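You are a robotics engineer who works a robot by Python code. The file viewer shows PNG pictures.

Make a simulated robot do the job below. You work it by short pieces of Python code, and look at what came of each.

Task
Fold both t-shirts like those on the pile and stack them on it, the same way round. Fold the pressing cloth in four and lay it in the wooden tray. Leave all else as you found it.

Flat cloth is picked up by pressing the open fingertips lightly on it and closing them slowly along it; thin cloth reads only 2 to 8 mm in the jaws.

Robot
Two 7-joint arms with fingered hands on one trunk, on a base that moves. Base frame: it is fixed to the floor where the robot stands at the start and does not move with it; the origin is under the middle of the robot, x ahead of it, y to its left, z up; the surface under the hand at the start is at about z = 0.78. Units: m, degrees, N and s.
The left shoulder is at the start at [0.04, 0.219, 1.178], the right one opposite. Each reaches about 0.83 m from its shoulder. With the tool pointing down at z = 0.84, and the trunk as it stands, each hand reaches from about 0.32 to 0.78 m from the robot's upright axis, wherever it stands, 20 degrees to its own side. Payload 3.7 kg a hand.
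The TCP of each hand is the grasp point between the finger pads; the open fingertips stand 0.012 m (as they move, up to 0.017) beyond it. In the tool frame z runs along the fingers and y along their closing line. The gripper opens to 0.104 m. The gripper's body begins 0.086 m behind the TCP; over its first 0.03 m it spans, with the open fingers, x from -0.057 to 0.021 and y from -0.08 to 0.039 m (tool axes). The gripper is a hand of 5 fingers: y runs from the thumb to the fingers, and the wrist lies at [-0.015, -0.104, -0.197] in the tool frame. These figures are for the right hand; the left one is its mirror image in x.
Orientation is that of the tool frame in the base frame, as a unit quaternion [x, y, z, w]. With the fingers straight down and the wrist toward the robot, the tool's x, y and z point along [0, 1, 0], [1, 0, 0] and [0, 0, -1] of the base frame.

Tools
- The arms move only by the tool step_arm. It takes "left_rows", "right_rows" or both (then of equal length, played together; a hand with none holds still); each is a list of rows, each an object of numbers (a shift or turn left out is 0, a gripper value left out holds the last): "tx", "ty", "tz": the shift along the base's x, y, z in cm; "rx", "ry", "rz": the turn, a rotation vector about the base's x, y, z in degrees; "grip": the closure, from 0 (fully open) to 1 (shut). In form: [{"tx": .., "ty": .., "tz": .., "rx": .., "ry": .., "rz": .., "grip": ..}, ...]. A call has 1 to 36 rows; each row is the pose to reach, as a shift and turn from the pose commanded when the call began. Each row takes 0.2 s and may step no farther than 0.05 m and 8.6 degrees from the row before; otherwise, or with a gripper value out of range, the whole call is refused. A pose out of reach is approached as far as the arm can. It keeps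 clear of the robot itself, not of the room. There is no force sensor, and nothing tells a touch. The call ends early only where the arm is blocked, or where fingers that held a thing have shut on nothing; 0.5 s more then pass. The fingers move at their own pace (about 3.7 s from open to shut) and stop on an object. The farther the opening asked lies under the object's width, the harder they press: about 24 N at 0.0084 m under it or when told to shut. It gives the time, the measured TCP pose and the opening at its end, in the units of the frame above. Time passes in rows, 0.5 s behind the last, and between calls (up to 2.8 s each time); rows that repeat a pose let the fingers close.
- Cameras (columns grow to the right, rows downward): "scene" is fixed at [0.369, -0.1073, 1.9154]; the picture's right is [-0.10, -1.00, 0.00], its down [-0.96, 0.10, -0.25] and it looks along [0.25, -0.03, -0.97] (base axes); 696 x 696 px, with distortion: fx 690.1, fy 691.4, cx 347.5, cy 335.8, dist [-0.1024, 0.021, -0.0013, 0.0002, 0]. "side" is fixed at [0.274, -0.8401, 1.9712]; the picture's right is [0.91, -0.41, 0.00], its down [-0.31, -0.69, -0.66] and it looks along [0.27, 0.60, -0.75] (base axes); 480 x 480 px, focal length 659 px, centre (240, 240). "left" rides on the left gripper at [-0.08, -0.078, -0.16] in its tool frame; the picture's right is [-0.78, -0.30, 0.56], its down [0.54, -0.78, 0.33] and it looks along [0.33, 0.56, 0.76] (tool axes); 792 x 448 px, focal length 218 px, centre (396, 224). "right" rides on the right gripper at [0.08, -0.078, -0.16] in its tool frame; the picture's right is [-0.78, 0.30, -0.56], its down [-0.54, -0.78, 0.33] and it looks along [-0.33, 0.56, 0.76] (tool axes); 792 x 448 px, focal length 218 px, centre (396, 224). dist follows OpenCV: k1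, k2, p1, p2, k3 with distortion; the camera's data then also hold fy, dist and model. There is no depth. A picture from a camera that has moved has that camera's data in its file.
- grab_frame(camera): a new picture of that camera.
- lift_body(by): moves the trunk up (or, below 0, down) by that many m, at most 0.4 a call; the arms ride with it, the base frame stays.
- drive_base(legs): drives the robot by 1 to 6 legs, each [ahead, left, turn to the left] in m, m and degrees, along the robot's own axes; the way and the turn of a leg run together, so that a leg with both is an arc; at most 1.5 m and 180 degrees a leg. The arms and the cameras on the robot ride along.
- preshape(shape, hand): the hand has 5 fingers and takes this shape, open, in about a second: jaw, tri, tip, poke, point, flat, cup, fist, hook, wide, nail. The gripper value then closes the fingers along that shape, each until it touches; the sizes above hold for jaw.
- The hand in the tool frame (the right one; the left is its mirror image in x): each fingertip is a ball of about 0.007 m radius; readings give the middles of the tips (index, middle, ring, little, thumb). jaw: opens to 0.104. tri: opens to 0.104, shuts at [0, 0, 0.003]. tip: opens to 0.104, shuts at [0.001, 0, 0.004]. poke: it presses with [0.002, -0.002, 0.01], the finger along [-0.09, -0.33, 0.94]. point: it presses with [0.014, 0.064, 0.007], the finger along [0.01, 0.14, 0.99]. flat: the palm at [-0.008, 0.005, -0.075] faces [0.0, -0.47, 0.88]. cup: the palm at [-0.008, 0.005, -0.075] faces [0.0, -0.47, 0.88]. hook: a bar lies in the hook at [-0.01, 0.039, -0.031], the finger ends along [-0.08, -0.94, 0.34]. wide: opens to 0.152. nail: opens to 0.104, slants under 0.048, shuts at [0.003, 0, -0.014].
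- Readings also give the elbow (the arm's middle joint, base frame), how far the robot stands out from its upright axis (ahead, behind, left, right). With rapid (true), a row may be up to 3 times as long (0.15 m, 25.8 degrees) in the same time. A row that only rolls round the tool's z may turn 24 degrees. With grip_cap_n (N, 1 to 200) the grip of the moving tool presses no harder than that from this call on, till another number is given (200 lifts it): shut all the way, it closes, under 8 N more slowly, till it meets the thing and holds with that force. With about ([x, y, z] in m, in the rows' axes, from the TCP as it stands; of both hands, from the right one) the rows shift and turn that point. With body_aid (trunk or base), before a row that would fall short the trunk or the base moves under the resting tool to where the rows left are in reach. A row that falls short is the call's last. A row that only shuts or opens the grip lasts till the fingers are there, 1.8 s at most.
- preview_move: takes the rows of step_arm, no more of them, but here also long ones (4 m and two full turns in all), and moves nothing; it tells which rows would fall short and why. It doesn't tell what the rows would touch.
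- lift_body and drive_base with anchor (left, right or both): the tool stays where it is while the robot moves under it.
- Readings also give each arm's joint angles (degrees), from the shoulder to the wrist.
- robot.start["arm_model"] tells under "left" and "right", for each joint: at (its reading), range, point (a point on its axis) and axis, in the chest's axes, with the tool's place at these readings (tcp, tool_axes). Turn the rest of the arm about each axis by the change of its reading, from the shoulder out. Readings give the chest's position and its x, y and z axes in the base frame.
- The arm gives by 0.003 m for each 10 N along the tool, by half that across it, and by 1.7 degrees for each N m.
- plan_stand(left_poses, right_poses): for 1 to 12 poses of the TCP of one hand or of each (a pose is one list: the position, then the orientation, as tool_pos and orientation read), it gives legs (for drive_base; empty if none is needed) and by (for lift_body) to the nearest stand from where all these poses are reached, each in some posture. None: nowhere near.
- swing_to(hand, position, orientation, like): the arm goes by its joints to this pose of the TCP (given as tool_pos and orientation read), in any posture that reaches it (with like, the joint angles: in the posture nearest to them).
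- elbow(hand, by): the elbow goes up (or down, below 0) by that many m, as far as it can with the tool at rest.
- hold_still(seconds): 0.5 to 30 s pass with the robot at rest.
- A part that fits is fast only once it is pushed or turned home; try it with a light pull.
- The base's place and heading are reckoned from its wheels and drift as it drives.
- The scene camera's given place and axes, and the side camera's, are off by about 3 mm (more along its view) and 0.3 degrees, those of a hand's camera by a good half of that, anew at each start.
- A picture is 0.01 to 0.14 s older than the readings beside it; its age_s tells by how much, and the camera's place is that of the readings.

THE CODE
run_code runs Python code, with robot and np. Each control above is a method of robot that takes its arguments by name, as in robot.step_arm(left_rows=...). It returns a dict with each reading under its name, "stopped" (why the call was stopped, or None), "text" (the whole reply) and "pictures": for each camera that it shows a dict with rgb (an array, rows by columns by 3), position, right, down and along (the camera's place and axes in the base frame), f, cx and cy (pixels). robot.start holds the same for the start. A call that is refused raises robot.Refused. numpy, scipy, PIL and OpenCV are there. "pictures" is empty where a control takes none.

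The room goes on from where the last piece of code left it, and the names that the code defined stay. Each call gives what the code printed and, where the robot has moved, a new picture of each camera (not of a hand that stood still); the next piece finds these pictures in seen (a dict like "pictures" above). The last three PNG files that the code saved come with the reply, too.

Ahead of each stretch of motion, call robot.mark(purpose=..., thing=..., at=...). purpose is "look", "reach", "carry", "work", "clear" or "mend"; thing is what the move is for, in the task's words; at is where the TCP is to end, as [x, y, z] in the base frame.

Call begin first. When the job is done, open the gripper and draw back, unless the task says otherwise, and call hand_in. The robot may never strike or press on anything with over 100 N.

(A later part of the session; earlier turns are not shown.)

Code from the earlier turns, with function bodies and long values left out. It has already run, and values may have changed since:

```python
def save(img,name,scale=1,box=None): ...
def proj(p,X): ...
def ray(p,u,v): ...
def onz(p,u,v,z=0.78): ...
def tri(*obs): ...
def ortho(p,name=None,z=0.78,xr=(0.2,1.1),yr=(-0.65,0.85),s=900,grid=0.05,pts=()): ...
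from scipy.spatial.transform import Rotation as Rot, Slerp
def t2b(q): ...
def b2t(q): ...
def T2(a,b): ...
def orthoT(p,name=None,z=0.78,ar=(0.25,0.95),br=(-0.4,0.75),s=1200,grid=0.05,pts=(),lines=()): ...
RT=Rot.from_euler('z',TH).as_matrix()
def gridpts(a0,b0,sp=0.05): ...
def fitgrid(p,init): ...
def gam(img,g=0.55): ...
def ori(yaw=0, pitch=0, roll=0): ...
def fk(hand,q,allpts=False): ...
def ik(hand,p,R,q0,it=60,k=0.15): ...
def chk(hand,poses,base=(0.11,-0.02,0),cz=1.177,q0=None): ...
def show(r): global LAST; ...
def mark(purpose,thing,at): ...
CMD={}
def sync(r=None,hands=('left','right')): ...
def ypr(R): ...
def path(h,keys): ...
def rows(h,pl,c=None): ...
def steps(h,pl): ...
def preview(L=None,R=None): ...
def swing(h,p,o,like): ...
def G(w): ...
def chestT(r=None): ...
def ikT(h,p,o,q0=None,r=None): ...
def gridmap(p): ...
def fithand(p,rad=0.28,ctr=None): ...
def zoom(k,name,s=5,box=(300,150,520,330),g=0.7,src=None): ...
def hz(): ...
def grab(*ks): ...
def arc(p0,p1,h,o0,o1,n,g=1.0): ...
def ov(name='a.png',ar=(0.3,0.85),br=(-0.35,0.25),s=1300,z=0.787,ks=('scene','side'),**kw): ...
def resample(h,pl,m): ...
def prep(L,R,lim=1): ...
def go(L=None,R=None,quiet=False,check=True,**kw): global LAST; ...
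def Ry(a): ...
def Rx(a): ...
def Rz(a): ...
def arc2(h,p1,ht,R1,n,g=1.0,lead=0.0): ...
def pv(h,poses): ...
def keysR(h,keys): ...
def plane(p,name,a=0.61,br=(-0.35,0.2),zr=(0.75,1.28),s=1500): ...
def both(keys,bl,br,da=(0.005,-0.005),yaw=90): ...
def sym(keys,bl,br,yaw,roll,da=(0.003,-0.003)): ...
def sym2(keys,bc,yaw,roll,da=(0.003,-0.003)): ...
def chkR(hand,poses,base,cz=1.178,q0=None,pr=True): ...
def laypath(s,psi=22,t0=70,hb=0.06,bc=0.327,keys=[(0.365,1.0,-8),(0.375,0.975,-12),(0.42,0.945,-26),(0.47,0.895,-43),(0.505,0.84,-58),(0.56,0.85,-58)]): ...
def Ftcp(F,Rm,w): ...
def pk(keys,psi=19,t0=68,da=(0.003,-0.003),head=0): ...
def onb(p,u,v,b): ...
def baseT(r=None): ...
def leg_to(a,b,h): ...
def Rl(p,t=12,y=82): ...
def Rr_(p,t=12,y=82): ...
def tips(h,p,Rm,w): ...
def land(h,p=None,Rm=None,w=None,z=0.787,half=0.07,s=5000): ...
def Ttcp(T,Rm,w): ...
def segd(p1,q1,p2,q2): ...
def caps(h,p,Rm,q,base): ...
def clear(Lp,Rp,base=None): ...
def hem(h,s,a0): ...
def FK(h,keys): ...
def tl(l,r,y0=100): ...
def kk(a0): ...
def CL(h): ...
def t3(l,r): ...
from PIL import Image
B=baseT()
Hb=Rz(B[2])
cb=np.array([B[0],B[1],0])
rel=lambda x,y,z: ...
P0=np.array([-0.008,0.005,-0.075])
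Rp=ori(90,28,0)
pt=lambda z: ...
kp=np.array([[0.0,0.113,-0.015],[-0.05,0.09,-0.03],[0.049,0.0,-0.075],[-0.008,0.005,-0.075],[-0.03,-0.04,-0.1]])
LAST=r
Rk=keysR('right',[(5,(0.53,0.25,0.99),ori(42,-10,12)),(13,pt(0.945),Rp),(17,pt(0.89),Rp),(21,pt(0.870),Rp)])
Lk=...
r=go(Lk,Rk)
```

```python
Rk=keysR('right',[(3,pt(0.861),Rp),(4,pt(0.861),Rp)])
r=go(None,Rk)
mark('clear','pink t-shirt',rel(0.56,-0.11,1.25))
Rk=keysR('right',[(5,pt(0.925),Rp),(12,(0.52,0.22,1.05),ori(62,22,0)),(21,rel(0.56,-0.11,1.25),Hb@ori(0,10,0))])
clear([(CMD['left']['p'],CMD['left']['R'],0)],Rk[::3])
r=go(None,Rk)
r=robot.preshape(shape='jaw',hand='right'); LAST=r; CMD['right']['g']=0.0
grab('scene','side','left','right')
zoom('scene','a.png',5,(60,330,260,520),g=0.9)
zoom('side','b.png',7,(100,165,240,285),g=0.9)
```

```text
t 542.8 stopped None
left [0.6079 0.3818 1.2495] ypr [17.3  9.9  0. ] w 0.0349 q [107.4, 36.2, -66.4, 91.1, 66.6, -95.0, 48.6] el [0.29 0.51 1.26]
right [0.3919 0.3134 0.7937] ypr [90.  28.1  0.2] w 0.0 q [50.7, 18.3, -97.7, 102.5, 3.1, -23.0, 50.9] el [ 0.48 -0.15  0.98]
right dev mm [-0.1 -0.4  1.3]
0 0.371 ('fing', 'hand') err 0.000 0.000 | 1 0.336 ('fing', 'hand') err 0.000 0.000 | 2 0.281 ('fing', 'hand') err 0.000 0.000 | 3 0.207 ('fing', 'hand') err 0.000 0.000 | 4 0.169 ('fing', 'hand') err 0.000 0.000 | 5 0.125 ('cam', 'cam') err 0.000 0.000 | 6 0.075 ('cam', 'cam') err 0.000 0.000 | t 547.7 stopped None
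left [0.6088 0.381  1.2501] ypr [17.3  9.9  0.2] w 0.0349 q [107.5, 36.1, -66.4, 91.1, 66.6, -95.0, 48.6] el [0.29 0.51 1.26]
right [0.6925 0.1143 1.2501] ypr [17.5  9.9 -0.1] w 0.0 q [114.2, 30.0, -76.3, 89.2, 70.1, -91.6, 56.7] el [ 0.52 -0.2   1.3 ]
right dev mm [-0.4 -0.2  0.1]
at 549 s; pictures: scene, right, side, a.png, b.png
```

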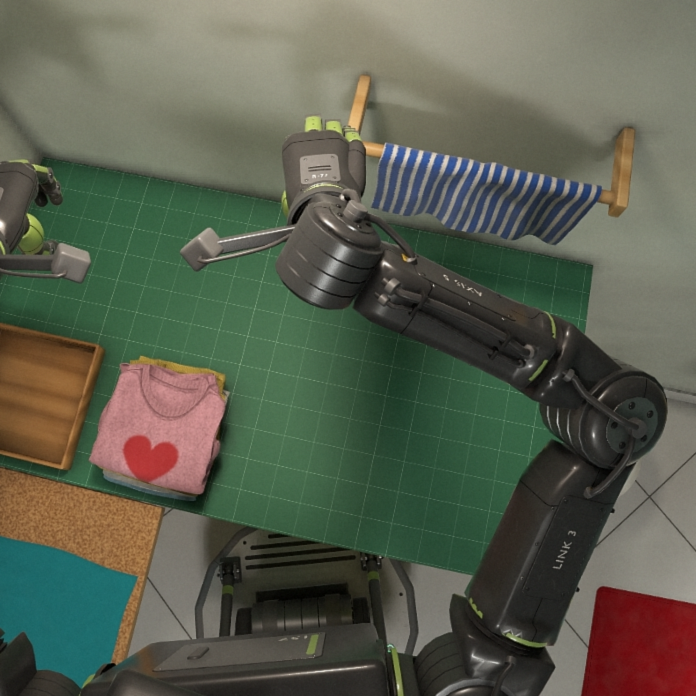

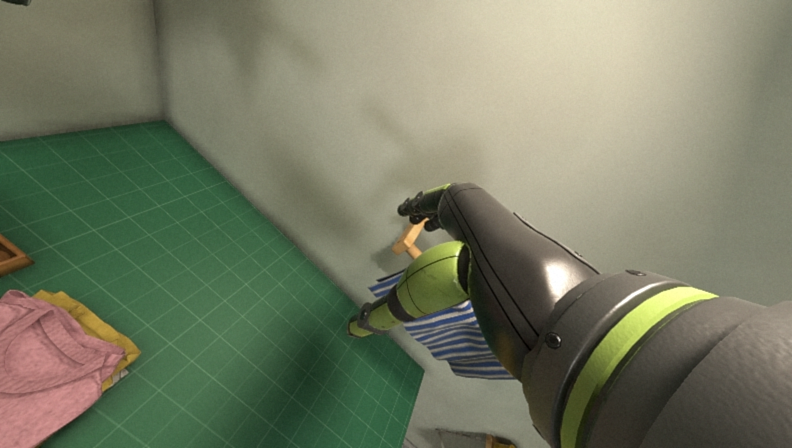

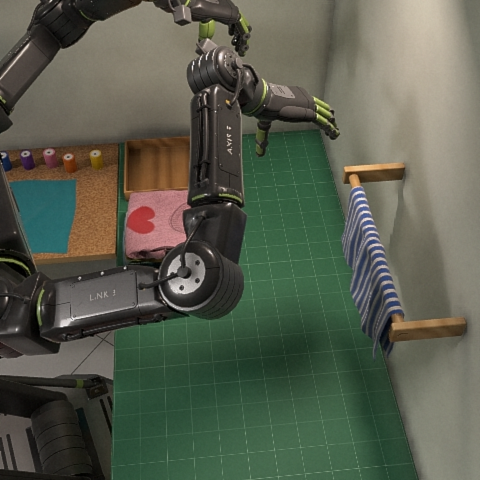

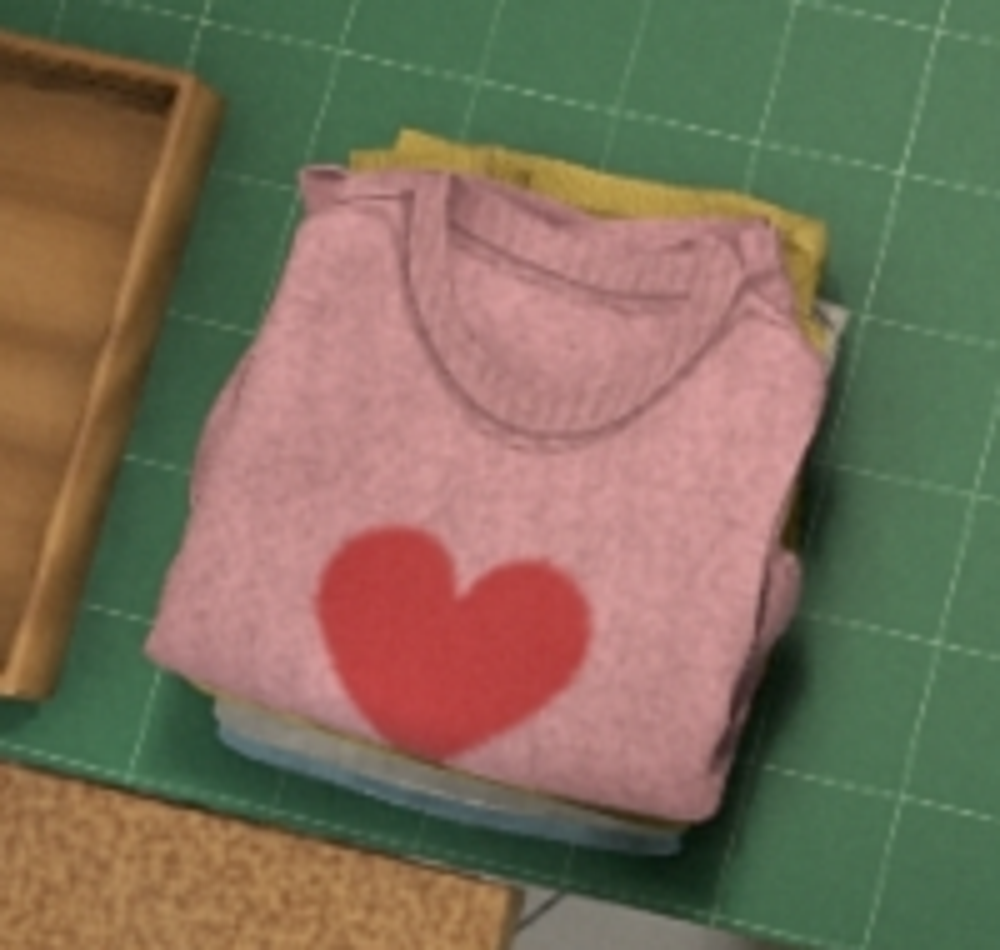

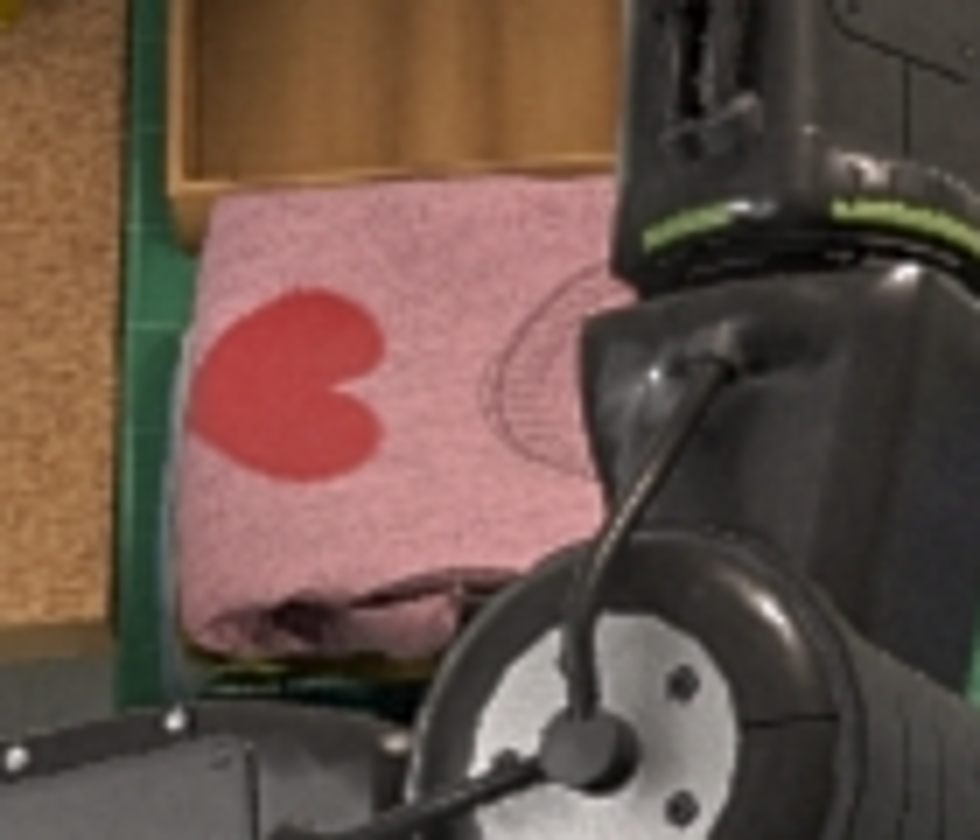

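```python
mark('reach','pressing cloth',(0.80,-0.074,1.195))
leg=leg_to(0.12,-0.076,0); print(leg)
r=robot.drive_base(legs=[leg]); LAST=r; sync(r); show(r); print(baseT())
grab('scene','side','left','right')
```

```text
[-0.025, -0.1261, -17.4]
t 550.7 stopped None
left [0.681  0.0908 1.2504] ypr [-0.4 10.2 -0. ] w 0.035 q [107.4, 36.3, -66.3, 91.4, 66.4, -94.9, 48.9] el [0.41 0.32 1.26]
right [ 0.6799 -0.1902  1.2508] ypr [-0.4 10.1  0. ] w 0.1035 q [114.2, 30.1, -76.3, 89.2, 70.1, -91.4, 56.6] el [ 0.42 -0.44  1.3 ]
[ 0.12208574 -0.07797303 -0.1       ]
at 551 s; pictures: scene, right, left, side
```

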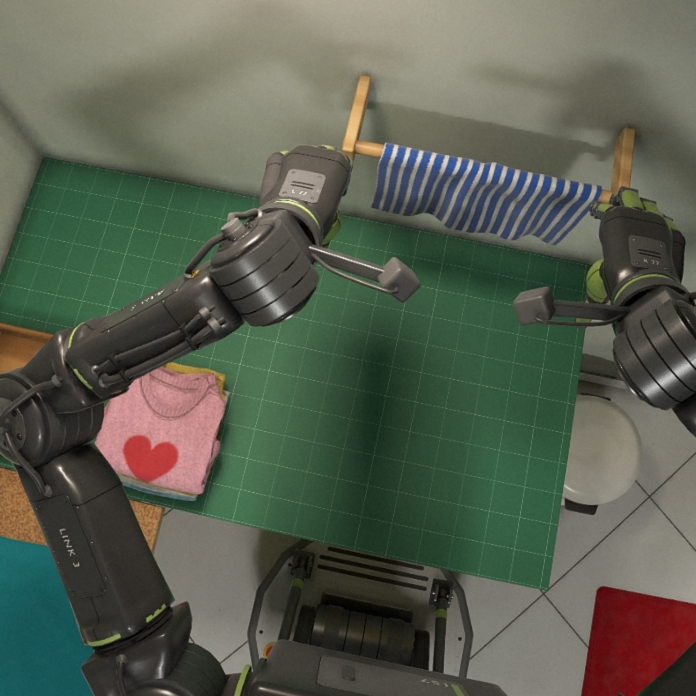

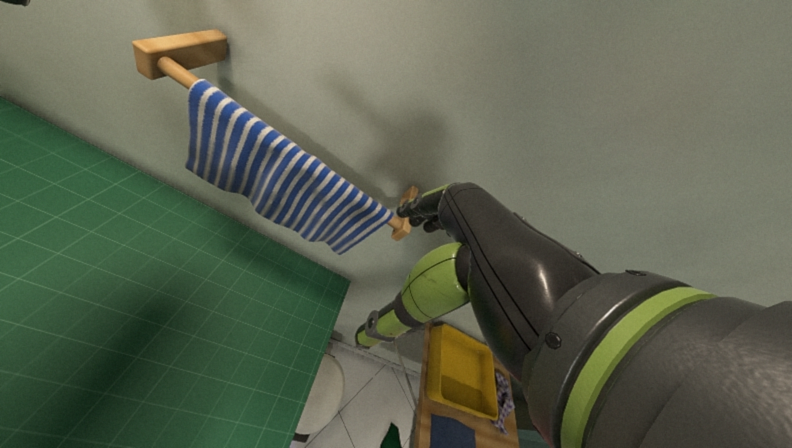

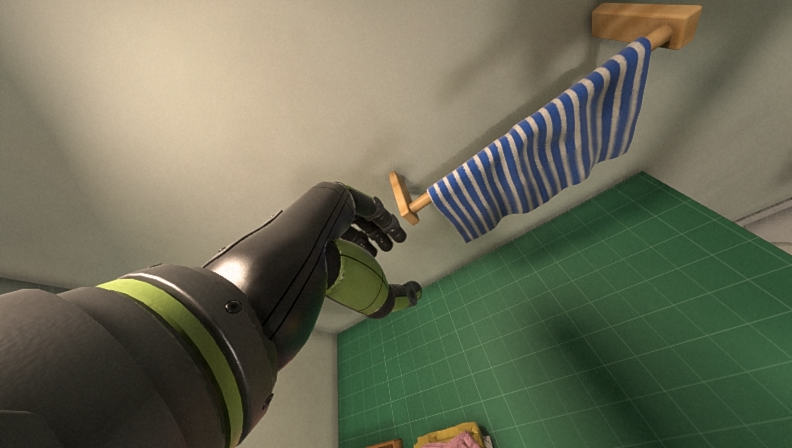

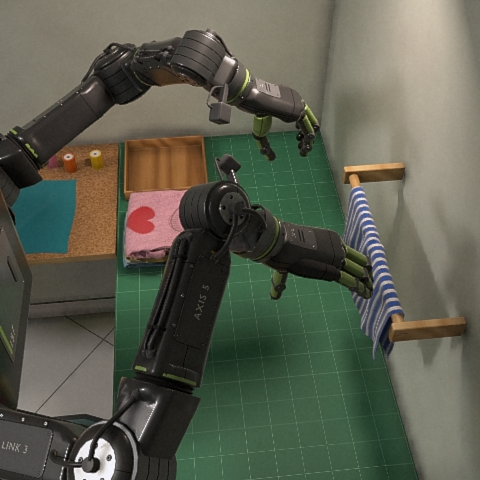

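```python
P1={k:dict(seen[k]) for k in seen}
def tile(items,name,s=8):
    ims=[]
    for p,(u,v),h in items:
        im=Image.fromarray(p['rgb']).crop((u-h,v-h,u+h,v+h)).resize((2*h*s,2*h*s),Image.BICUBIC)
        from PIL import ImageDraw
        d=ImageDraw.Draw(im)
        for x in range((u-h)//10*10+10,u+h,10):
            X=(x-(u-h)+0.5)*s; d.line([(X,0),(X,8)],fill=(255,255,0)); d.text((X+2,8),str(x),fill=(255,255,0))
        for y in range((v-h)//10*10+10,v+h,10):
            Y=(y-(v-h)+0.5)*s; d.line([(0,Y),(8,Y)],fill=(255,255,0)); d.text((10,Y-5),str(y),fill=(255,255,0))
        ims.append(np.array(im))
    Image.fromarray(np.hstack(ims)).save(name)
tile([(P1['right'],(175,70),45),(P1['left'],(425,200),45)],'a.png')
tile([(P1['right'],(392,222),45),(P1['left'],(665,45),45)],'b.png')
```

```text
at 551 s; pictures: a.png, b.png
```

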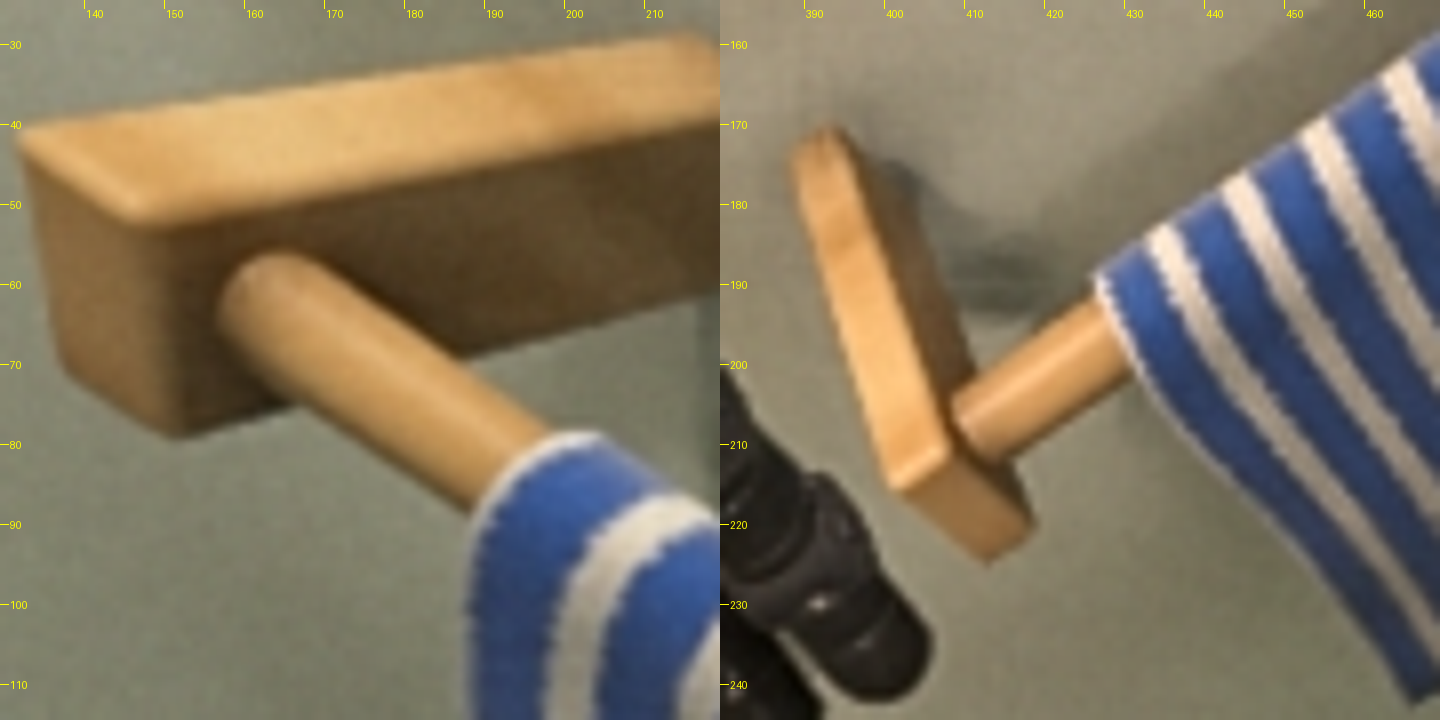

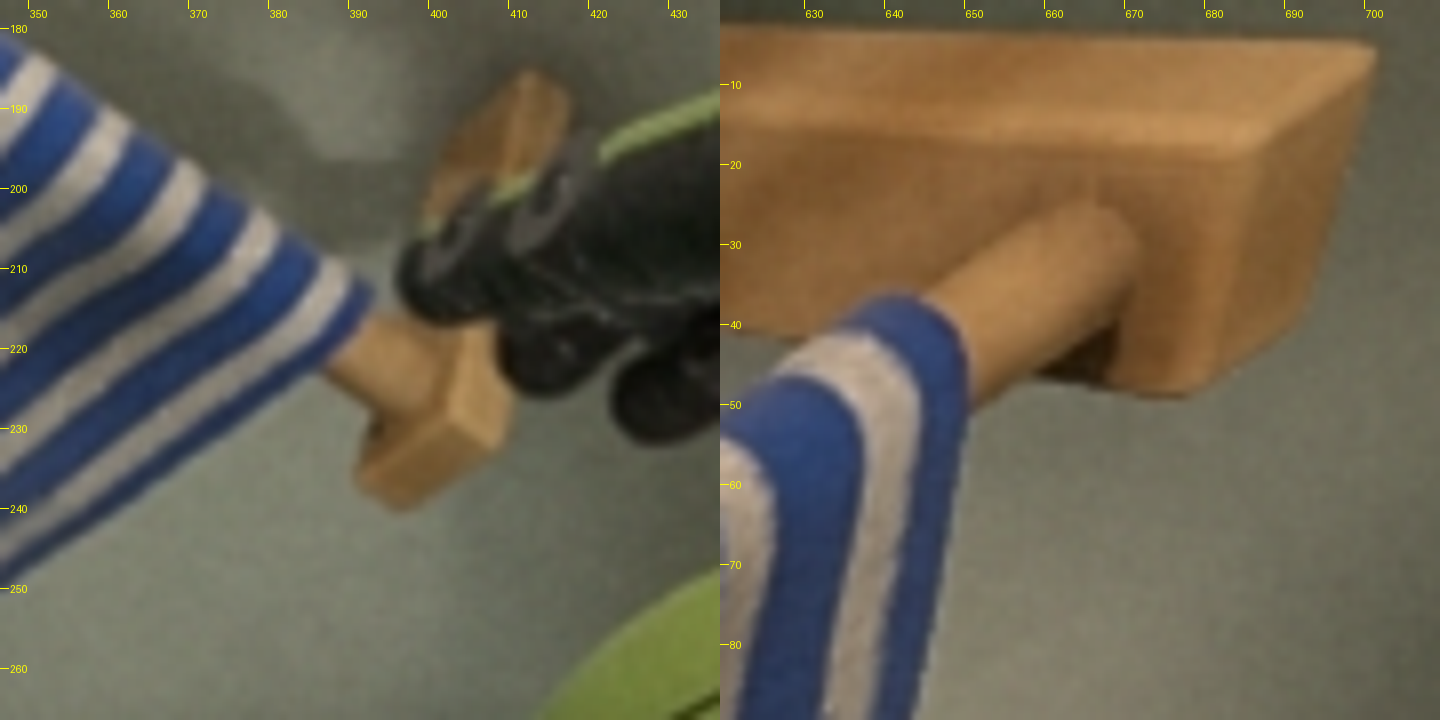

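```python
Rr,Ll=P1['right'],P1['left']
def T2(*o):
    x=tri(*o)
    if isinstance(x,tuple): return b2t(x[0]).round(4),np.round(x[1],4)
    return b2t(x).round(4)
print('Lbr top front outer',T2((Rr,132,41),(Ll,401.5,215.5)))
print('Lbr top front inner',T2((Rr,147.5,52.5),(Ll,407.5,211.5)))
print('Lbr bot front inner',T2((Rr,151.5,79),(Ll,419,220)))
print('L rail end centre',T2((Rr,163,62.5),(Ll,412.5,208)))
print('Rbr top front inner',T2((Rr,402,228.5),(Ll,685.5,18.5)))
print('Rbr top front outer',T2((Rr,408.5,232.5),(Ll,701.5,5.5)))
print('Rbr bot front inner',T2((Rr,391,236),(Ll,678.5,49)))
print('R rail end centre',T2((Rr,399.5,224),(Ll,665,31.5)))
print('cloth L end top',T2((Rr,197,79.5),(Ll,426.5,190.5)))
print('cloth R end top',T2((Rr,393,213.5),(Ll,645.5,37)))
# rail radius
for p,a,b,P in ((Rr,(186,69.5),(177.5,81),(0.80,0.068,1.18)),(Ll,(418,197),(424,206),(0.80,0.068,1.18))):
    def dirn(u,v):
        d=np.array(p['along'])+np.array(p['right'])*(u-p['cx'])/p['f']+np.array(p['down'])*(v-p['cy'])/p['f']; return RT.T@d
    o=b2t(p['position']); d1,d2=dirn(*a),dirn(*b)
    an=lambda d:np.degrees(np.arctan2(d[2],d[0]))
    print(o.round(4),an(d1),an(d2),'diam',np.radians(an(d1)-an(d2))*np.hypot(P[0]-o[0],P[2]-o[2]))
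```

```text
Lbr top front outer (array([0.7854, 0.0987, 1.1991]), array([0.0018, 0.0018]))
Lbr top front inner (array([0.789 , 0.0898, 1.195 ]), array([0.0021, 0.0021]))
Lbr bot front inner (array([0.7867, 0.0871, 1.1702]), array([0.0024, 0.0024]))
L rail end centre (array([0.7967, 0.0838, 1.1882]), array([0.0019, 0.0019]))
Rbr top front inner (array([ 0.7903, -0.2271,  1.1923]), array([0.002, 0.002]))
Rbr top front outer (array([ 0.7902, -0.2387,  1.1936]), array([0.0024, 0.0024]))
Rbr bot front inner (array([ 0.7898, -0.2265,  1.1653]), array([0.0013, 0.0013]))
R rail end centre (array([ 0.8074, -0.228 ,  1.1792]), array([0.001, 0.001]))
cloth L end top (array([0.7984, 0.053 , 1.1962]), array([0.0034, 0.0034]))
cloth R end top (array([ 0.8036, -0.206 ,  1.1922]), array([0.0006, 0.0006]))
[ 0.5765 -0.1098  1.3951] -42.14995581777516 -44.936928584996004 diam 0.015089049073160835
[0.576  0.0122 1.3939] -41.07248778298771 -43.92264127450503 diam 0.015408558527836706
at 551 s; pictures: none, as the robot has not moved
```

```python
RL=ori(0,5,-9); RR=ori(0,5,9)
axL=np.array([0.801,0.020,1.184]); axR=np.array([0.804,-0.168,1.181])
pre=lambda ax,Rm,d:ax-Rm@np.array([0,0,0.0035+d])
Lk=keysR('left',[(7,(0.765,0.045,1.252),ori(0,7,-7),G(0.05)),(14,pre(axL,RL,0.032),RL,G(0.04))])
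Rk=keysR('right',[(7,(0.765,-0.178,1.252),ori(0,7,7),G(0.06)),(14,pre(axR,RR,0.032),RR,G(0.04))])
clear(Lk[1::3],Rk[1::3])
clear([(pre(axL,RL,0),RL,0)],[(pre(axR,RR,0),RR,0)])
mark('reach','pressing cloth',(0.802,-0.074,1.186))
r=go(Lk,Rk)
grab('scene','side','left','right')
P2={k:dict(seen[k]) for k in seen}
zoom('left','a.png',4,(280,110,560,330),g=0.8); zoom('right','b.png',4,(232,110,512,330),g=0.8)
```

```text
0 0.074 ('cam', 'cam') err 0.000 0.000 | 1 0.065 ('cam', 'cam') err 0.000 0.000 | 2 0.057 ('cam', 'cam') err 0.000 0.000 | 3 0.050 ('cam', 'cam') err 0.000 0.000 | 4 0.047 ('cam', 'cam') err 0.000 0.000 | 0 0.037 ('cam', 'cam') err 0.000 0.000 | t 554.5 stopped None
left [0.7981 0.0259 1.2186] ypr [ 0.1  4.7 -8.8] w 0.0403 q [103.7, 15.9, -65.7, 52.9, 64.9, -81.5, 37.2] el [0.46 0.21 1.26]
right [ 0.8014 -0.1721  1.216 ] ypr [0.1 5.  8.7] w 0.0403 q [106.6, 15.9, -73.4, 51.9, 71.0, -77.5, 38.3] el [ 0.46 -0.36  1.27]
left dev mm [ 0.2  0.3 -0.3]
right dev mm [0.4 1.4 0.1]
at 555 s; pictures: scene, right, left, side, a.png, b.png
```

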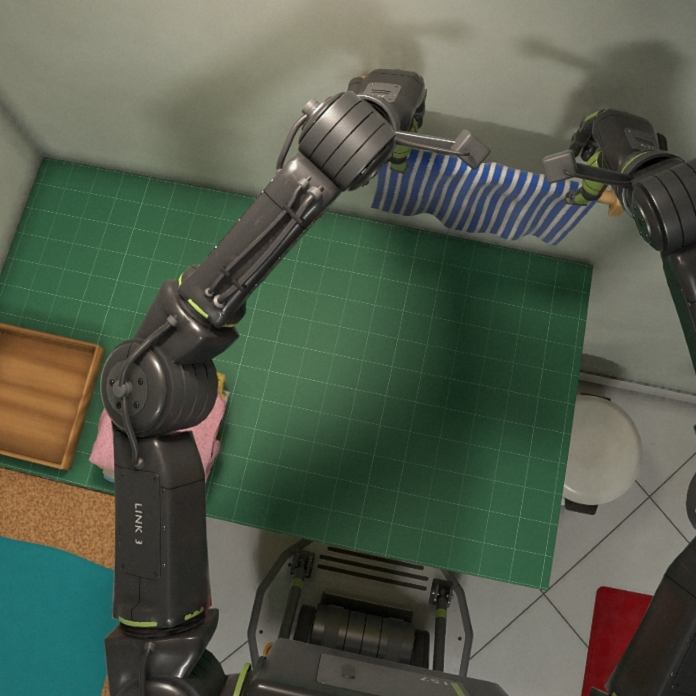

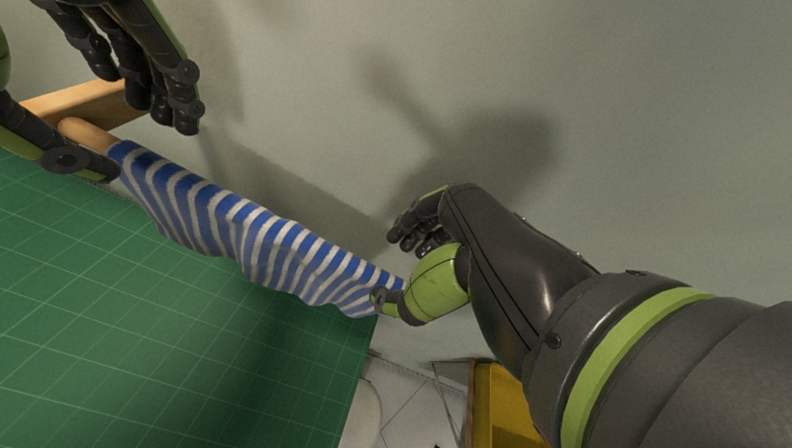

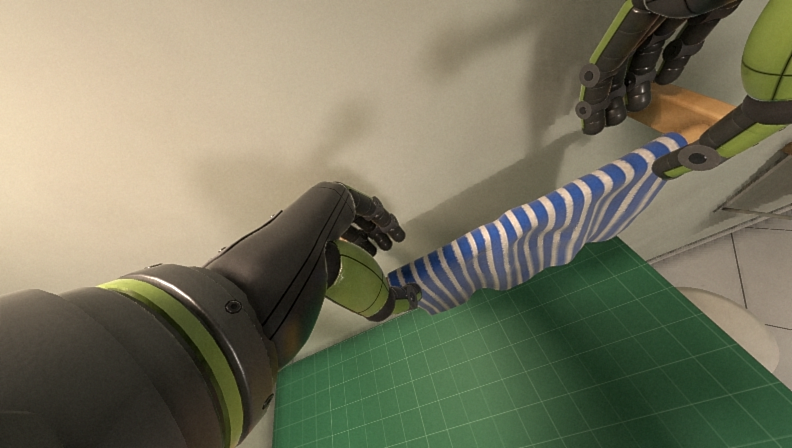

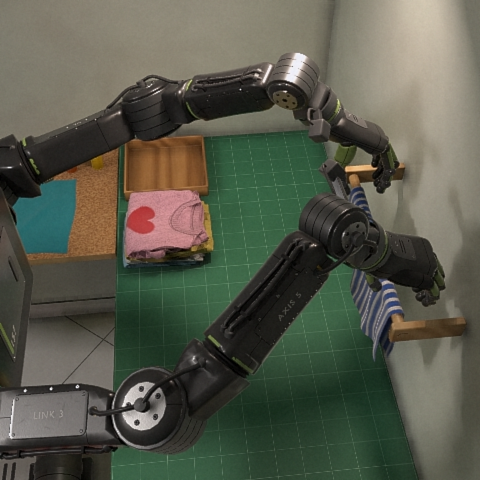

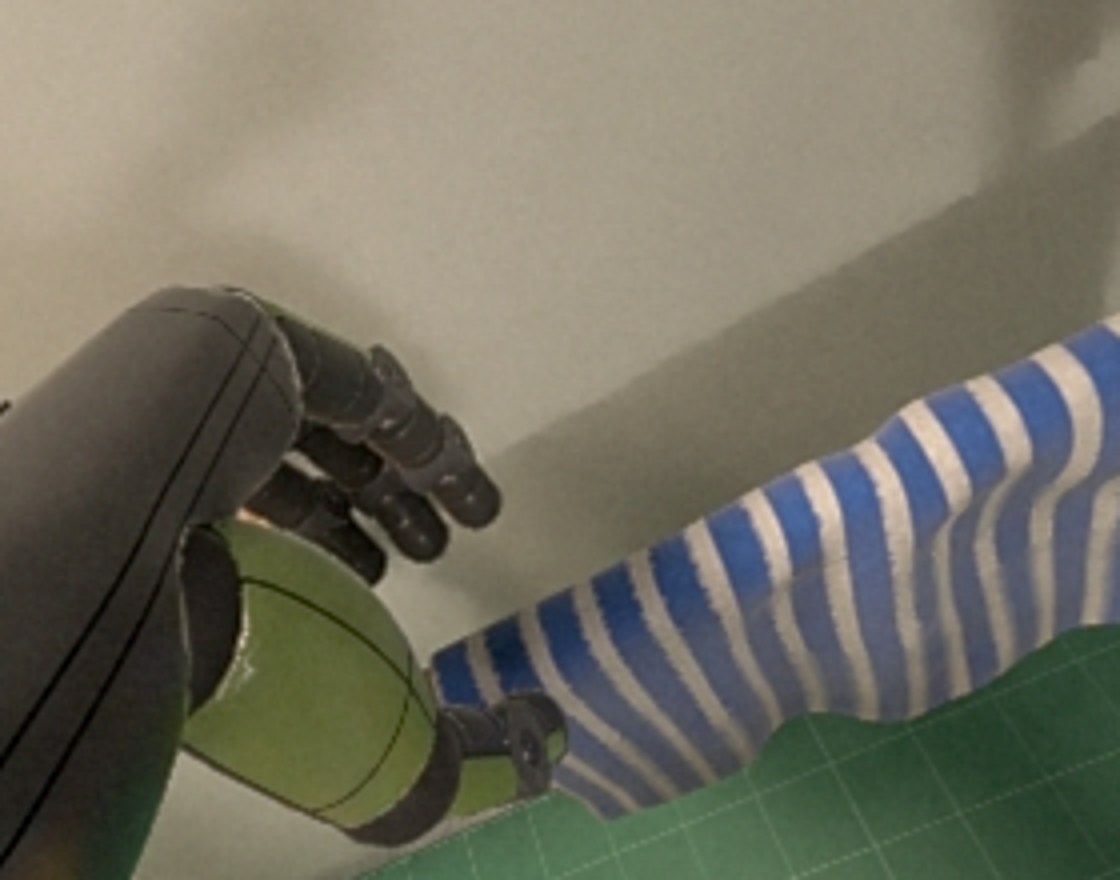

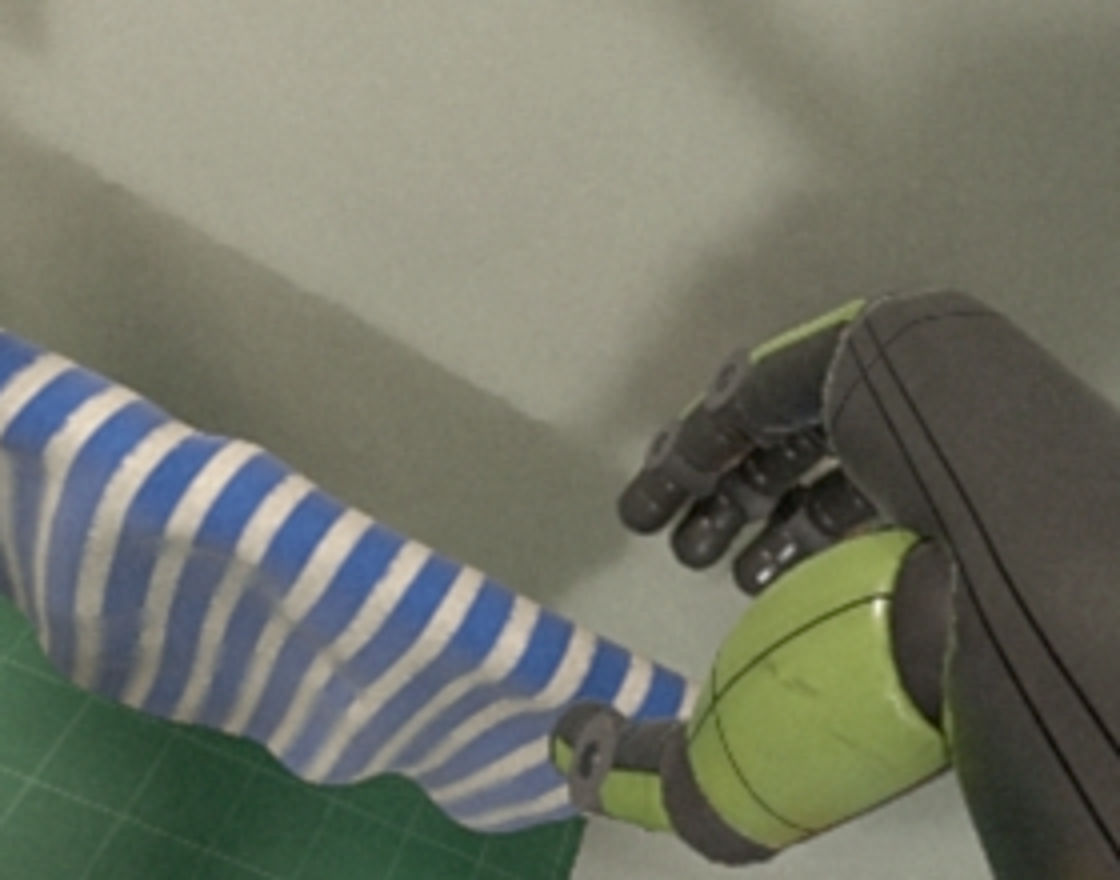

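```python
def rayT(p,u,v):
    d=np.array(p['along'])+np.array(p['right'])*(u-p['cx'])/p['f']+np.array(p['down'])*(v-p['cy'])/p['f']
    return b2t(p['position']),RT.T@d
def axis_from(obs,rad=0.0105):
    A=[];y=[]
    for p,u,v in obs:
        o,d=rayT(p,u,v); n=np.array([-d[2],d[0]])/np.hypot(d[0],d[2])
        A.append(n); y.append(n@o[[0,2]]-rad)
        t=(1.19-o[2])/d[2]; print('  angle %.1f b %.3f'%(np.degrees(np.arctan2(d[2],d[0])),o[1]+t*d[1]))
    return np.linalg.lstsq(np.array(A),np.array(y),rcond=None)[0].round(4)
print('left ',axis_from([(P1['left'],443,176.8),(P2['left'],427.0,254.5)]))
print('right',axis_from([(P1['right'],370,196),(P2['right'],364.0,259.0)]))
print('cloth ends', [ (lambda o,d:(o+d*(1.19-o[2])/d[2]).round(3))(*rayT(*x)) for x in ((P2['left'],388,274),(P2['right'],406,281),(P2['left'],683,134),(P2['right'],119,141))])
# fingertips as seen by the other hand's camera
for h,o in (('left','right'),('right','left')):
    for cam in (h,o):
        p=P2[cam]; out=[]
        for t in LAST[h+'_fingertips']:
            X=np.array(LAST[h+'_tool_pos'])+Rot.from_quat(LAST[h+'_orientation']).as_matrix()@np.array(t)
            d=X-np.array(p['position']); z=d@np.array(p['along']); out.append((round(p['cx']+p['f']*(d@np.array(p['right']))/z,1),round(p['cy']+p['f']*(d@np.array(p['down']))/z,1)))
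        print(h,'tips in',cam,out)
tile([(P2['right'],(130,140),80),(P2['left'],(650,140),80)],'a.png',5)
```

```text
angle -40.6 b 0.026
  angle -61.5 b 0.007
left  [0.8001 1.188 ]
  angle -41.6 b -0.165
  angle -62.3 b -0.153
right [0.8018 1.1809]
cloth ends [array([0.811, 0.053, 1.19 ]), array([ 0.808, -0.201,  1.19 ]), array([ 0.805, -0.211,  1.19 ]), array([0.805, 0.055, 1.19 ])]
left tips in left [(np.float64(399.7), np.float64(236.7)), (np.float64(386.2), np.float64(246.3)), (np.float64(370.6), np.float64(253.3)), (np.float64(351.2), np.float64(255.4)), (np.float64(414.1), np.float64(296.5))]
left tips in right [(np.float64(182.8), np.float64(125.1)), (np.float64(159.5), np.float64(115.4)), (np.float64(133.5), np.float64(99.5)), (np.float64(103.8), np.float64(71.4)), (np.float64(93.0), np.float64(167.7))]
right tips in right [(np.float64(392.0), np.float64(237.8)), (np.float64(405.0), np.float64(247.2)), (np.float64(420.6), np.float64(254.4)), (np.float64(441.6), np.float64(256.9)), (np.float64(378.2), np.float64(296.5))]
right tips in left [(np.float64(601.5), np.float64(126.6)), (np.float64(622.7), np.float64(118.0)), (np.float64(648.3), np.float64(102.5)), (np.float64(678.8), np.float64(73.7)), (np.float64(683.1), np.float64(166.6))]
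at 555 s; pictures: a.png
```

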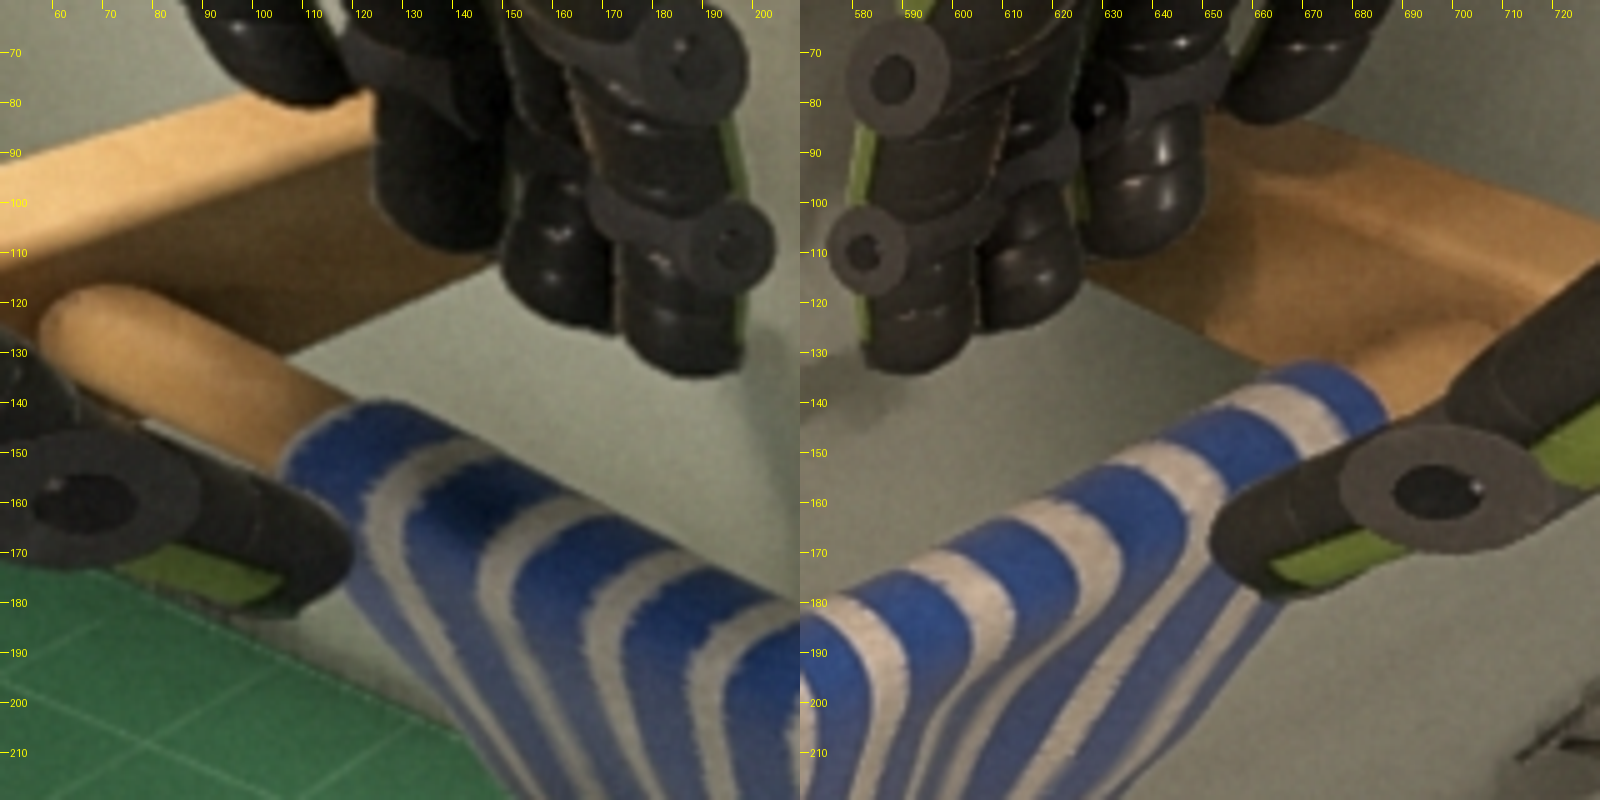

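```python
axL=np.array([0.801,0.019,1.1855]); axR=np.array([0.802,-0.163,1.1815])
Lk=keysR('left',[(6,pre(axL,RL,-0.002),RL,G(0.034)),(7,pre(axL,RL,-0.002),RL,G(0.03)),(8,pre(axL,RL,-0.002),RL,1.0),(10,pre(axL,RL,-0.002),RL,1.0)])
Rk=keysR('right',[(6,pre(axR,RR,-0.002),RR,G(0.034)),(7,pre(axR,RR,-0.002),RR,G(0.03)),(8,pre(axR,RR,-0.002),RR,1.0),(10,pre(axR,RR,-0.002),RR,1.0)])
r=go(Lk,Rk,grip_cap_n=8)
for h in ('left','right'): print(h,r[h+'_fingertips'])
grab('scene','side','left','right')
tile([(seen['right'],(120,150),90),(seen['left'],(660,150),90)],'a.png',4)
tile([(seen['right'],(390,260),60),(seen['left'],(400,260),60)],'b.png',6)
```

```text
t 558.8 stopped None
left [0.8031 0.0195 1.1887] ypr [-0.4  5.2 -8.9] w 0.0076 q [101.2, 17.7, -68.4, 57.4, 65.0, -78.3, 40.2] el [0.46 0.22 1.24]
right [ 0.804  -0.1621  1.1827] ypr [0.5 5.  8.7] w 0.0039 q [104.0, 17.3, -75.9, 56.7, 70.4, -74.7, 41.9] el [ 0.46 -0.37  1.26]
left dev mm [2.2 0.3 1.7]
right dev mm [ 2.1  1.1 -0.3]
left [[-0.0064, 0.0114, 0.0052], [0.0105, 0.0107, 0.0063], [0.0283, 0.0113, 0.0012], [0.0436, 0.0058, -0.0122], [-0.0005, -0.0197, 0.0044]]
right [[0.0054, 0.0088, 0.0044], [-0.0123, 0.0066, 0.0051], [-0.0282, 0.0081, 0.0011], [-0.0431, 0.0076, -0.011], [0.0004, -0.0194, 0.0037]]
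at 559 s; pictures: scene, right, left, side, a.png, b.png
```

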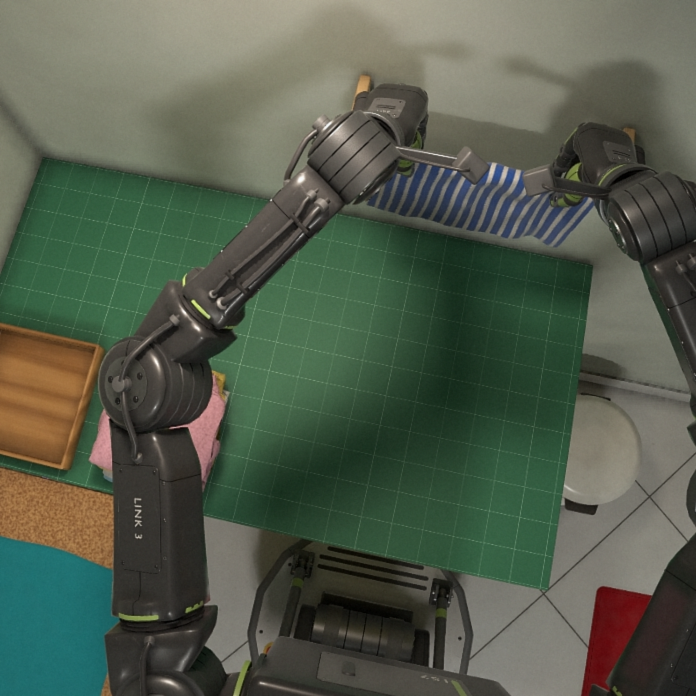

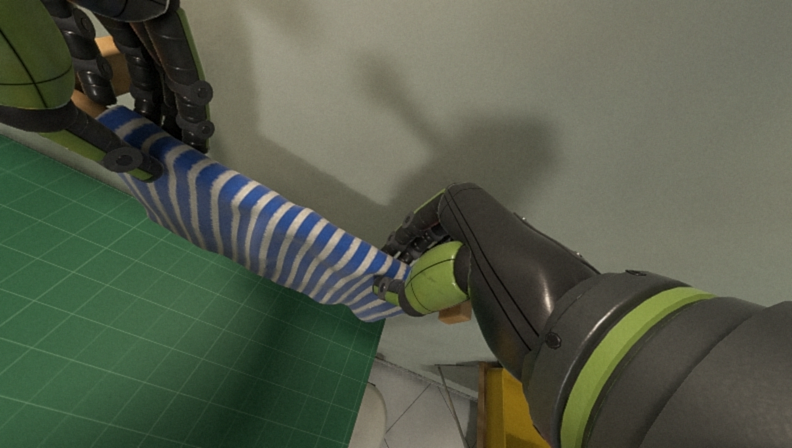

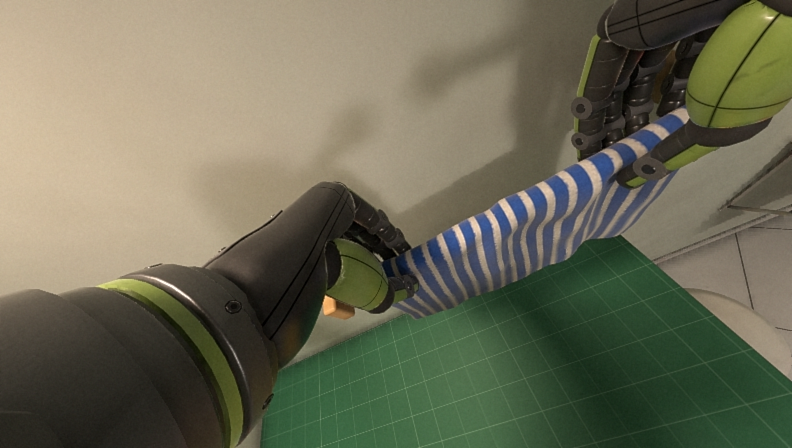

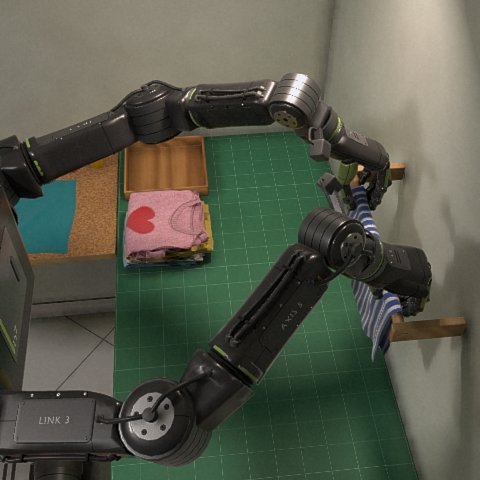

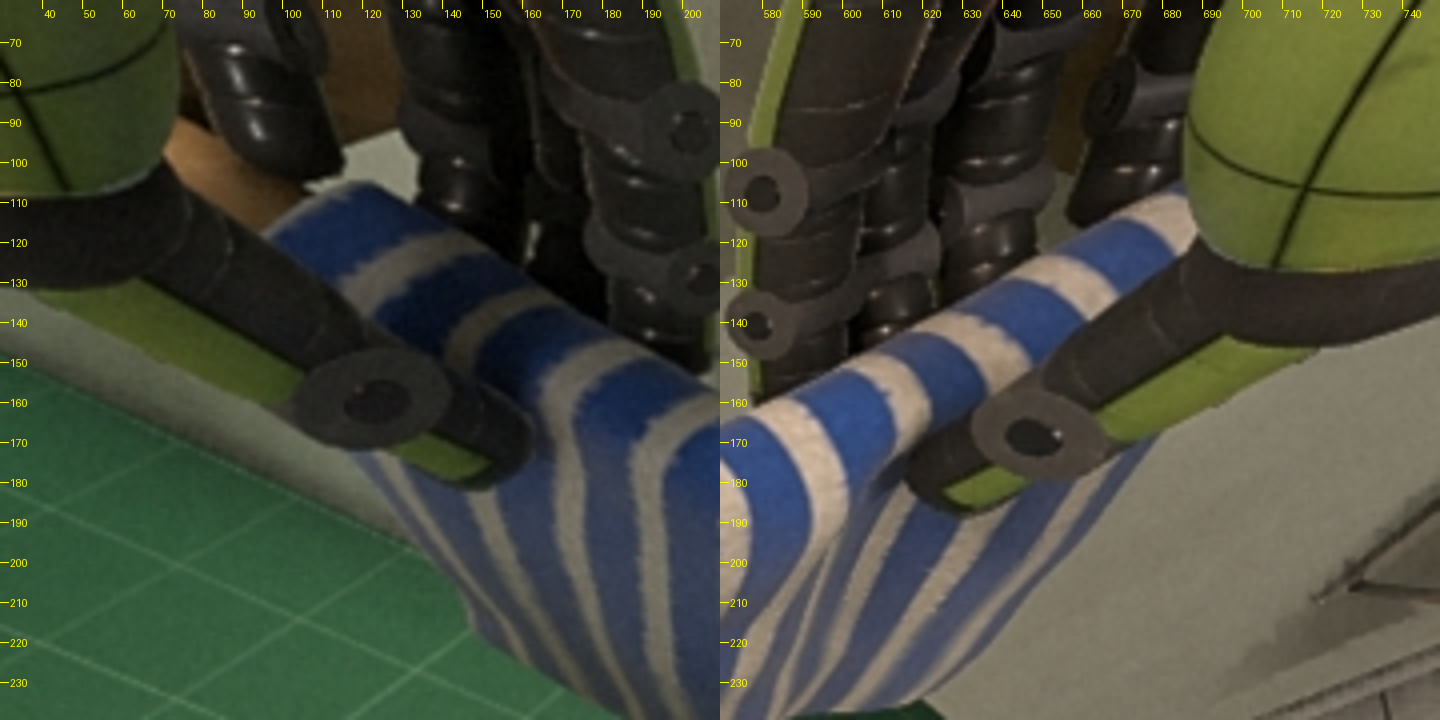

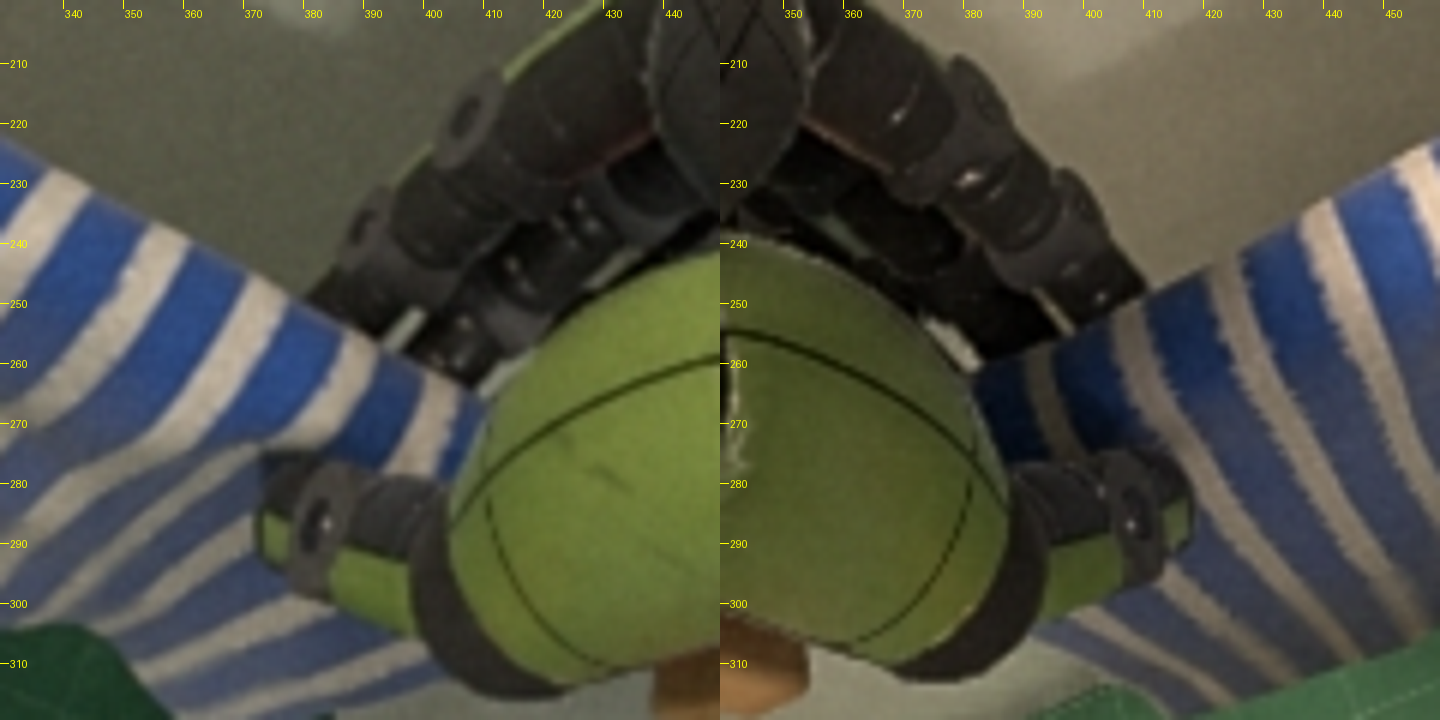

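```python
mark('carry','pressing cloth',(0.796,-0.072,1.21))
axL2=axL+[-0.002,0,0]; axR2=axR+[-0.003,0,0]
Lk=[(pre(axL+(axL2-axL)*min(1,i/4),RL,-0.002+0.023*i/16),RL,1.0) for i in range(1,17)]
Rk=[(pre(axR+(axR2-axR)*min(1,i/4),RR,-0.002+0.026*i/16),RR,1.0) for i in range(1,17)]
try:
    r=go(Lk,Rk,grip_cap_n=10)
except RuntimeError as e: print(e)
for h in ('left','right'): print(h,LAST[h+'_fingertips'])
grab('scene','side','left','right')
tile([(seen['right'],(120,150),90),(seen['left'],(660,150),90)],'a.png',4)
tile([(seen['right'],(390,260),60),(seen['left'],(400,260),60)],'b.png',6)
```

```text
t 563.5 stopped None
left [0.7972 0.0238 1.2092] ypr [-0.1  4.9 -8.8] w 0.0006 q [103.2, 16.9, -67.4, 55.1, 65.8, -80.3, 38.7] el [0.46 0.22 1.25]
right [ 0.7962 -0.1662  1.2089] ypr [0.1 4.9 8.8] w 0.0 q [106.3, 16.7, -74.6, 54.8, 71.2, -77.3, 40.7] el [ 0.46 -0.37  1.27]
left dev mm [ 0.3  1.  -0.4]
right dev mm [-0.4  1.1  0.3]
left [[-0.0053, 0.005, 0.0041], [0.0111, 0.0029, 0.0038], [0.0265, 0.0071, 0.0003], [0.0421, 0.006, -0.012], [-0.0002, -0.0098, 0.0017]]
right [[0.0063, 0.0046, 0.004], [-0.011, 0.0009, 0.0035], [-0.0281, 0.0045, -0.0015], [-0.0415, 0.0043, -0.0121], [0.0005, -0.0089, 0.0021]]
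at 564 s; pictures: scene, right, left, side, a.png, b.png
```

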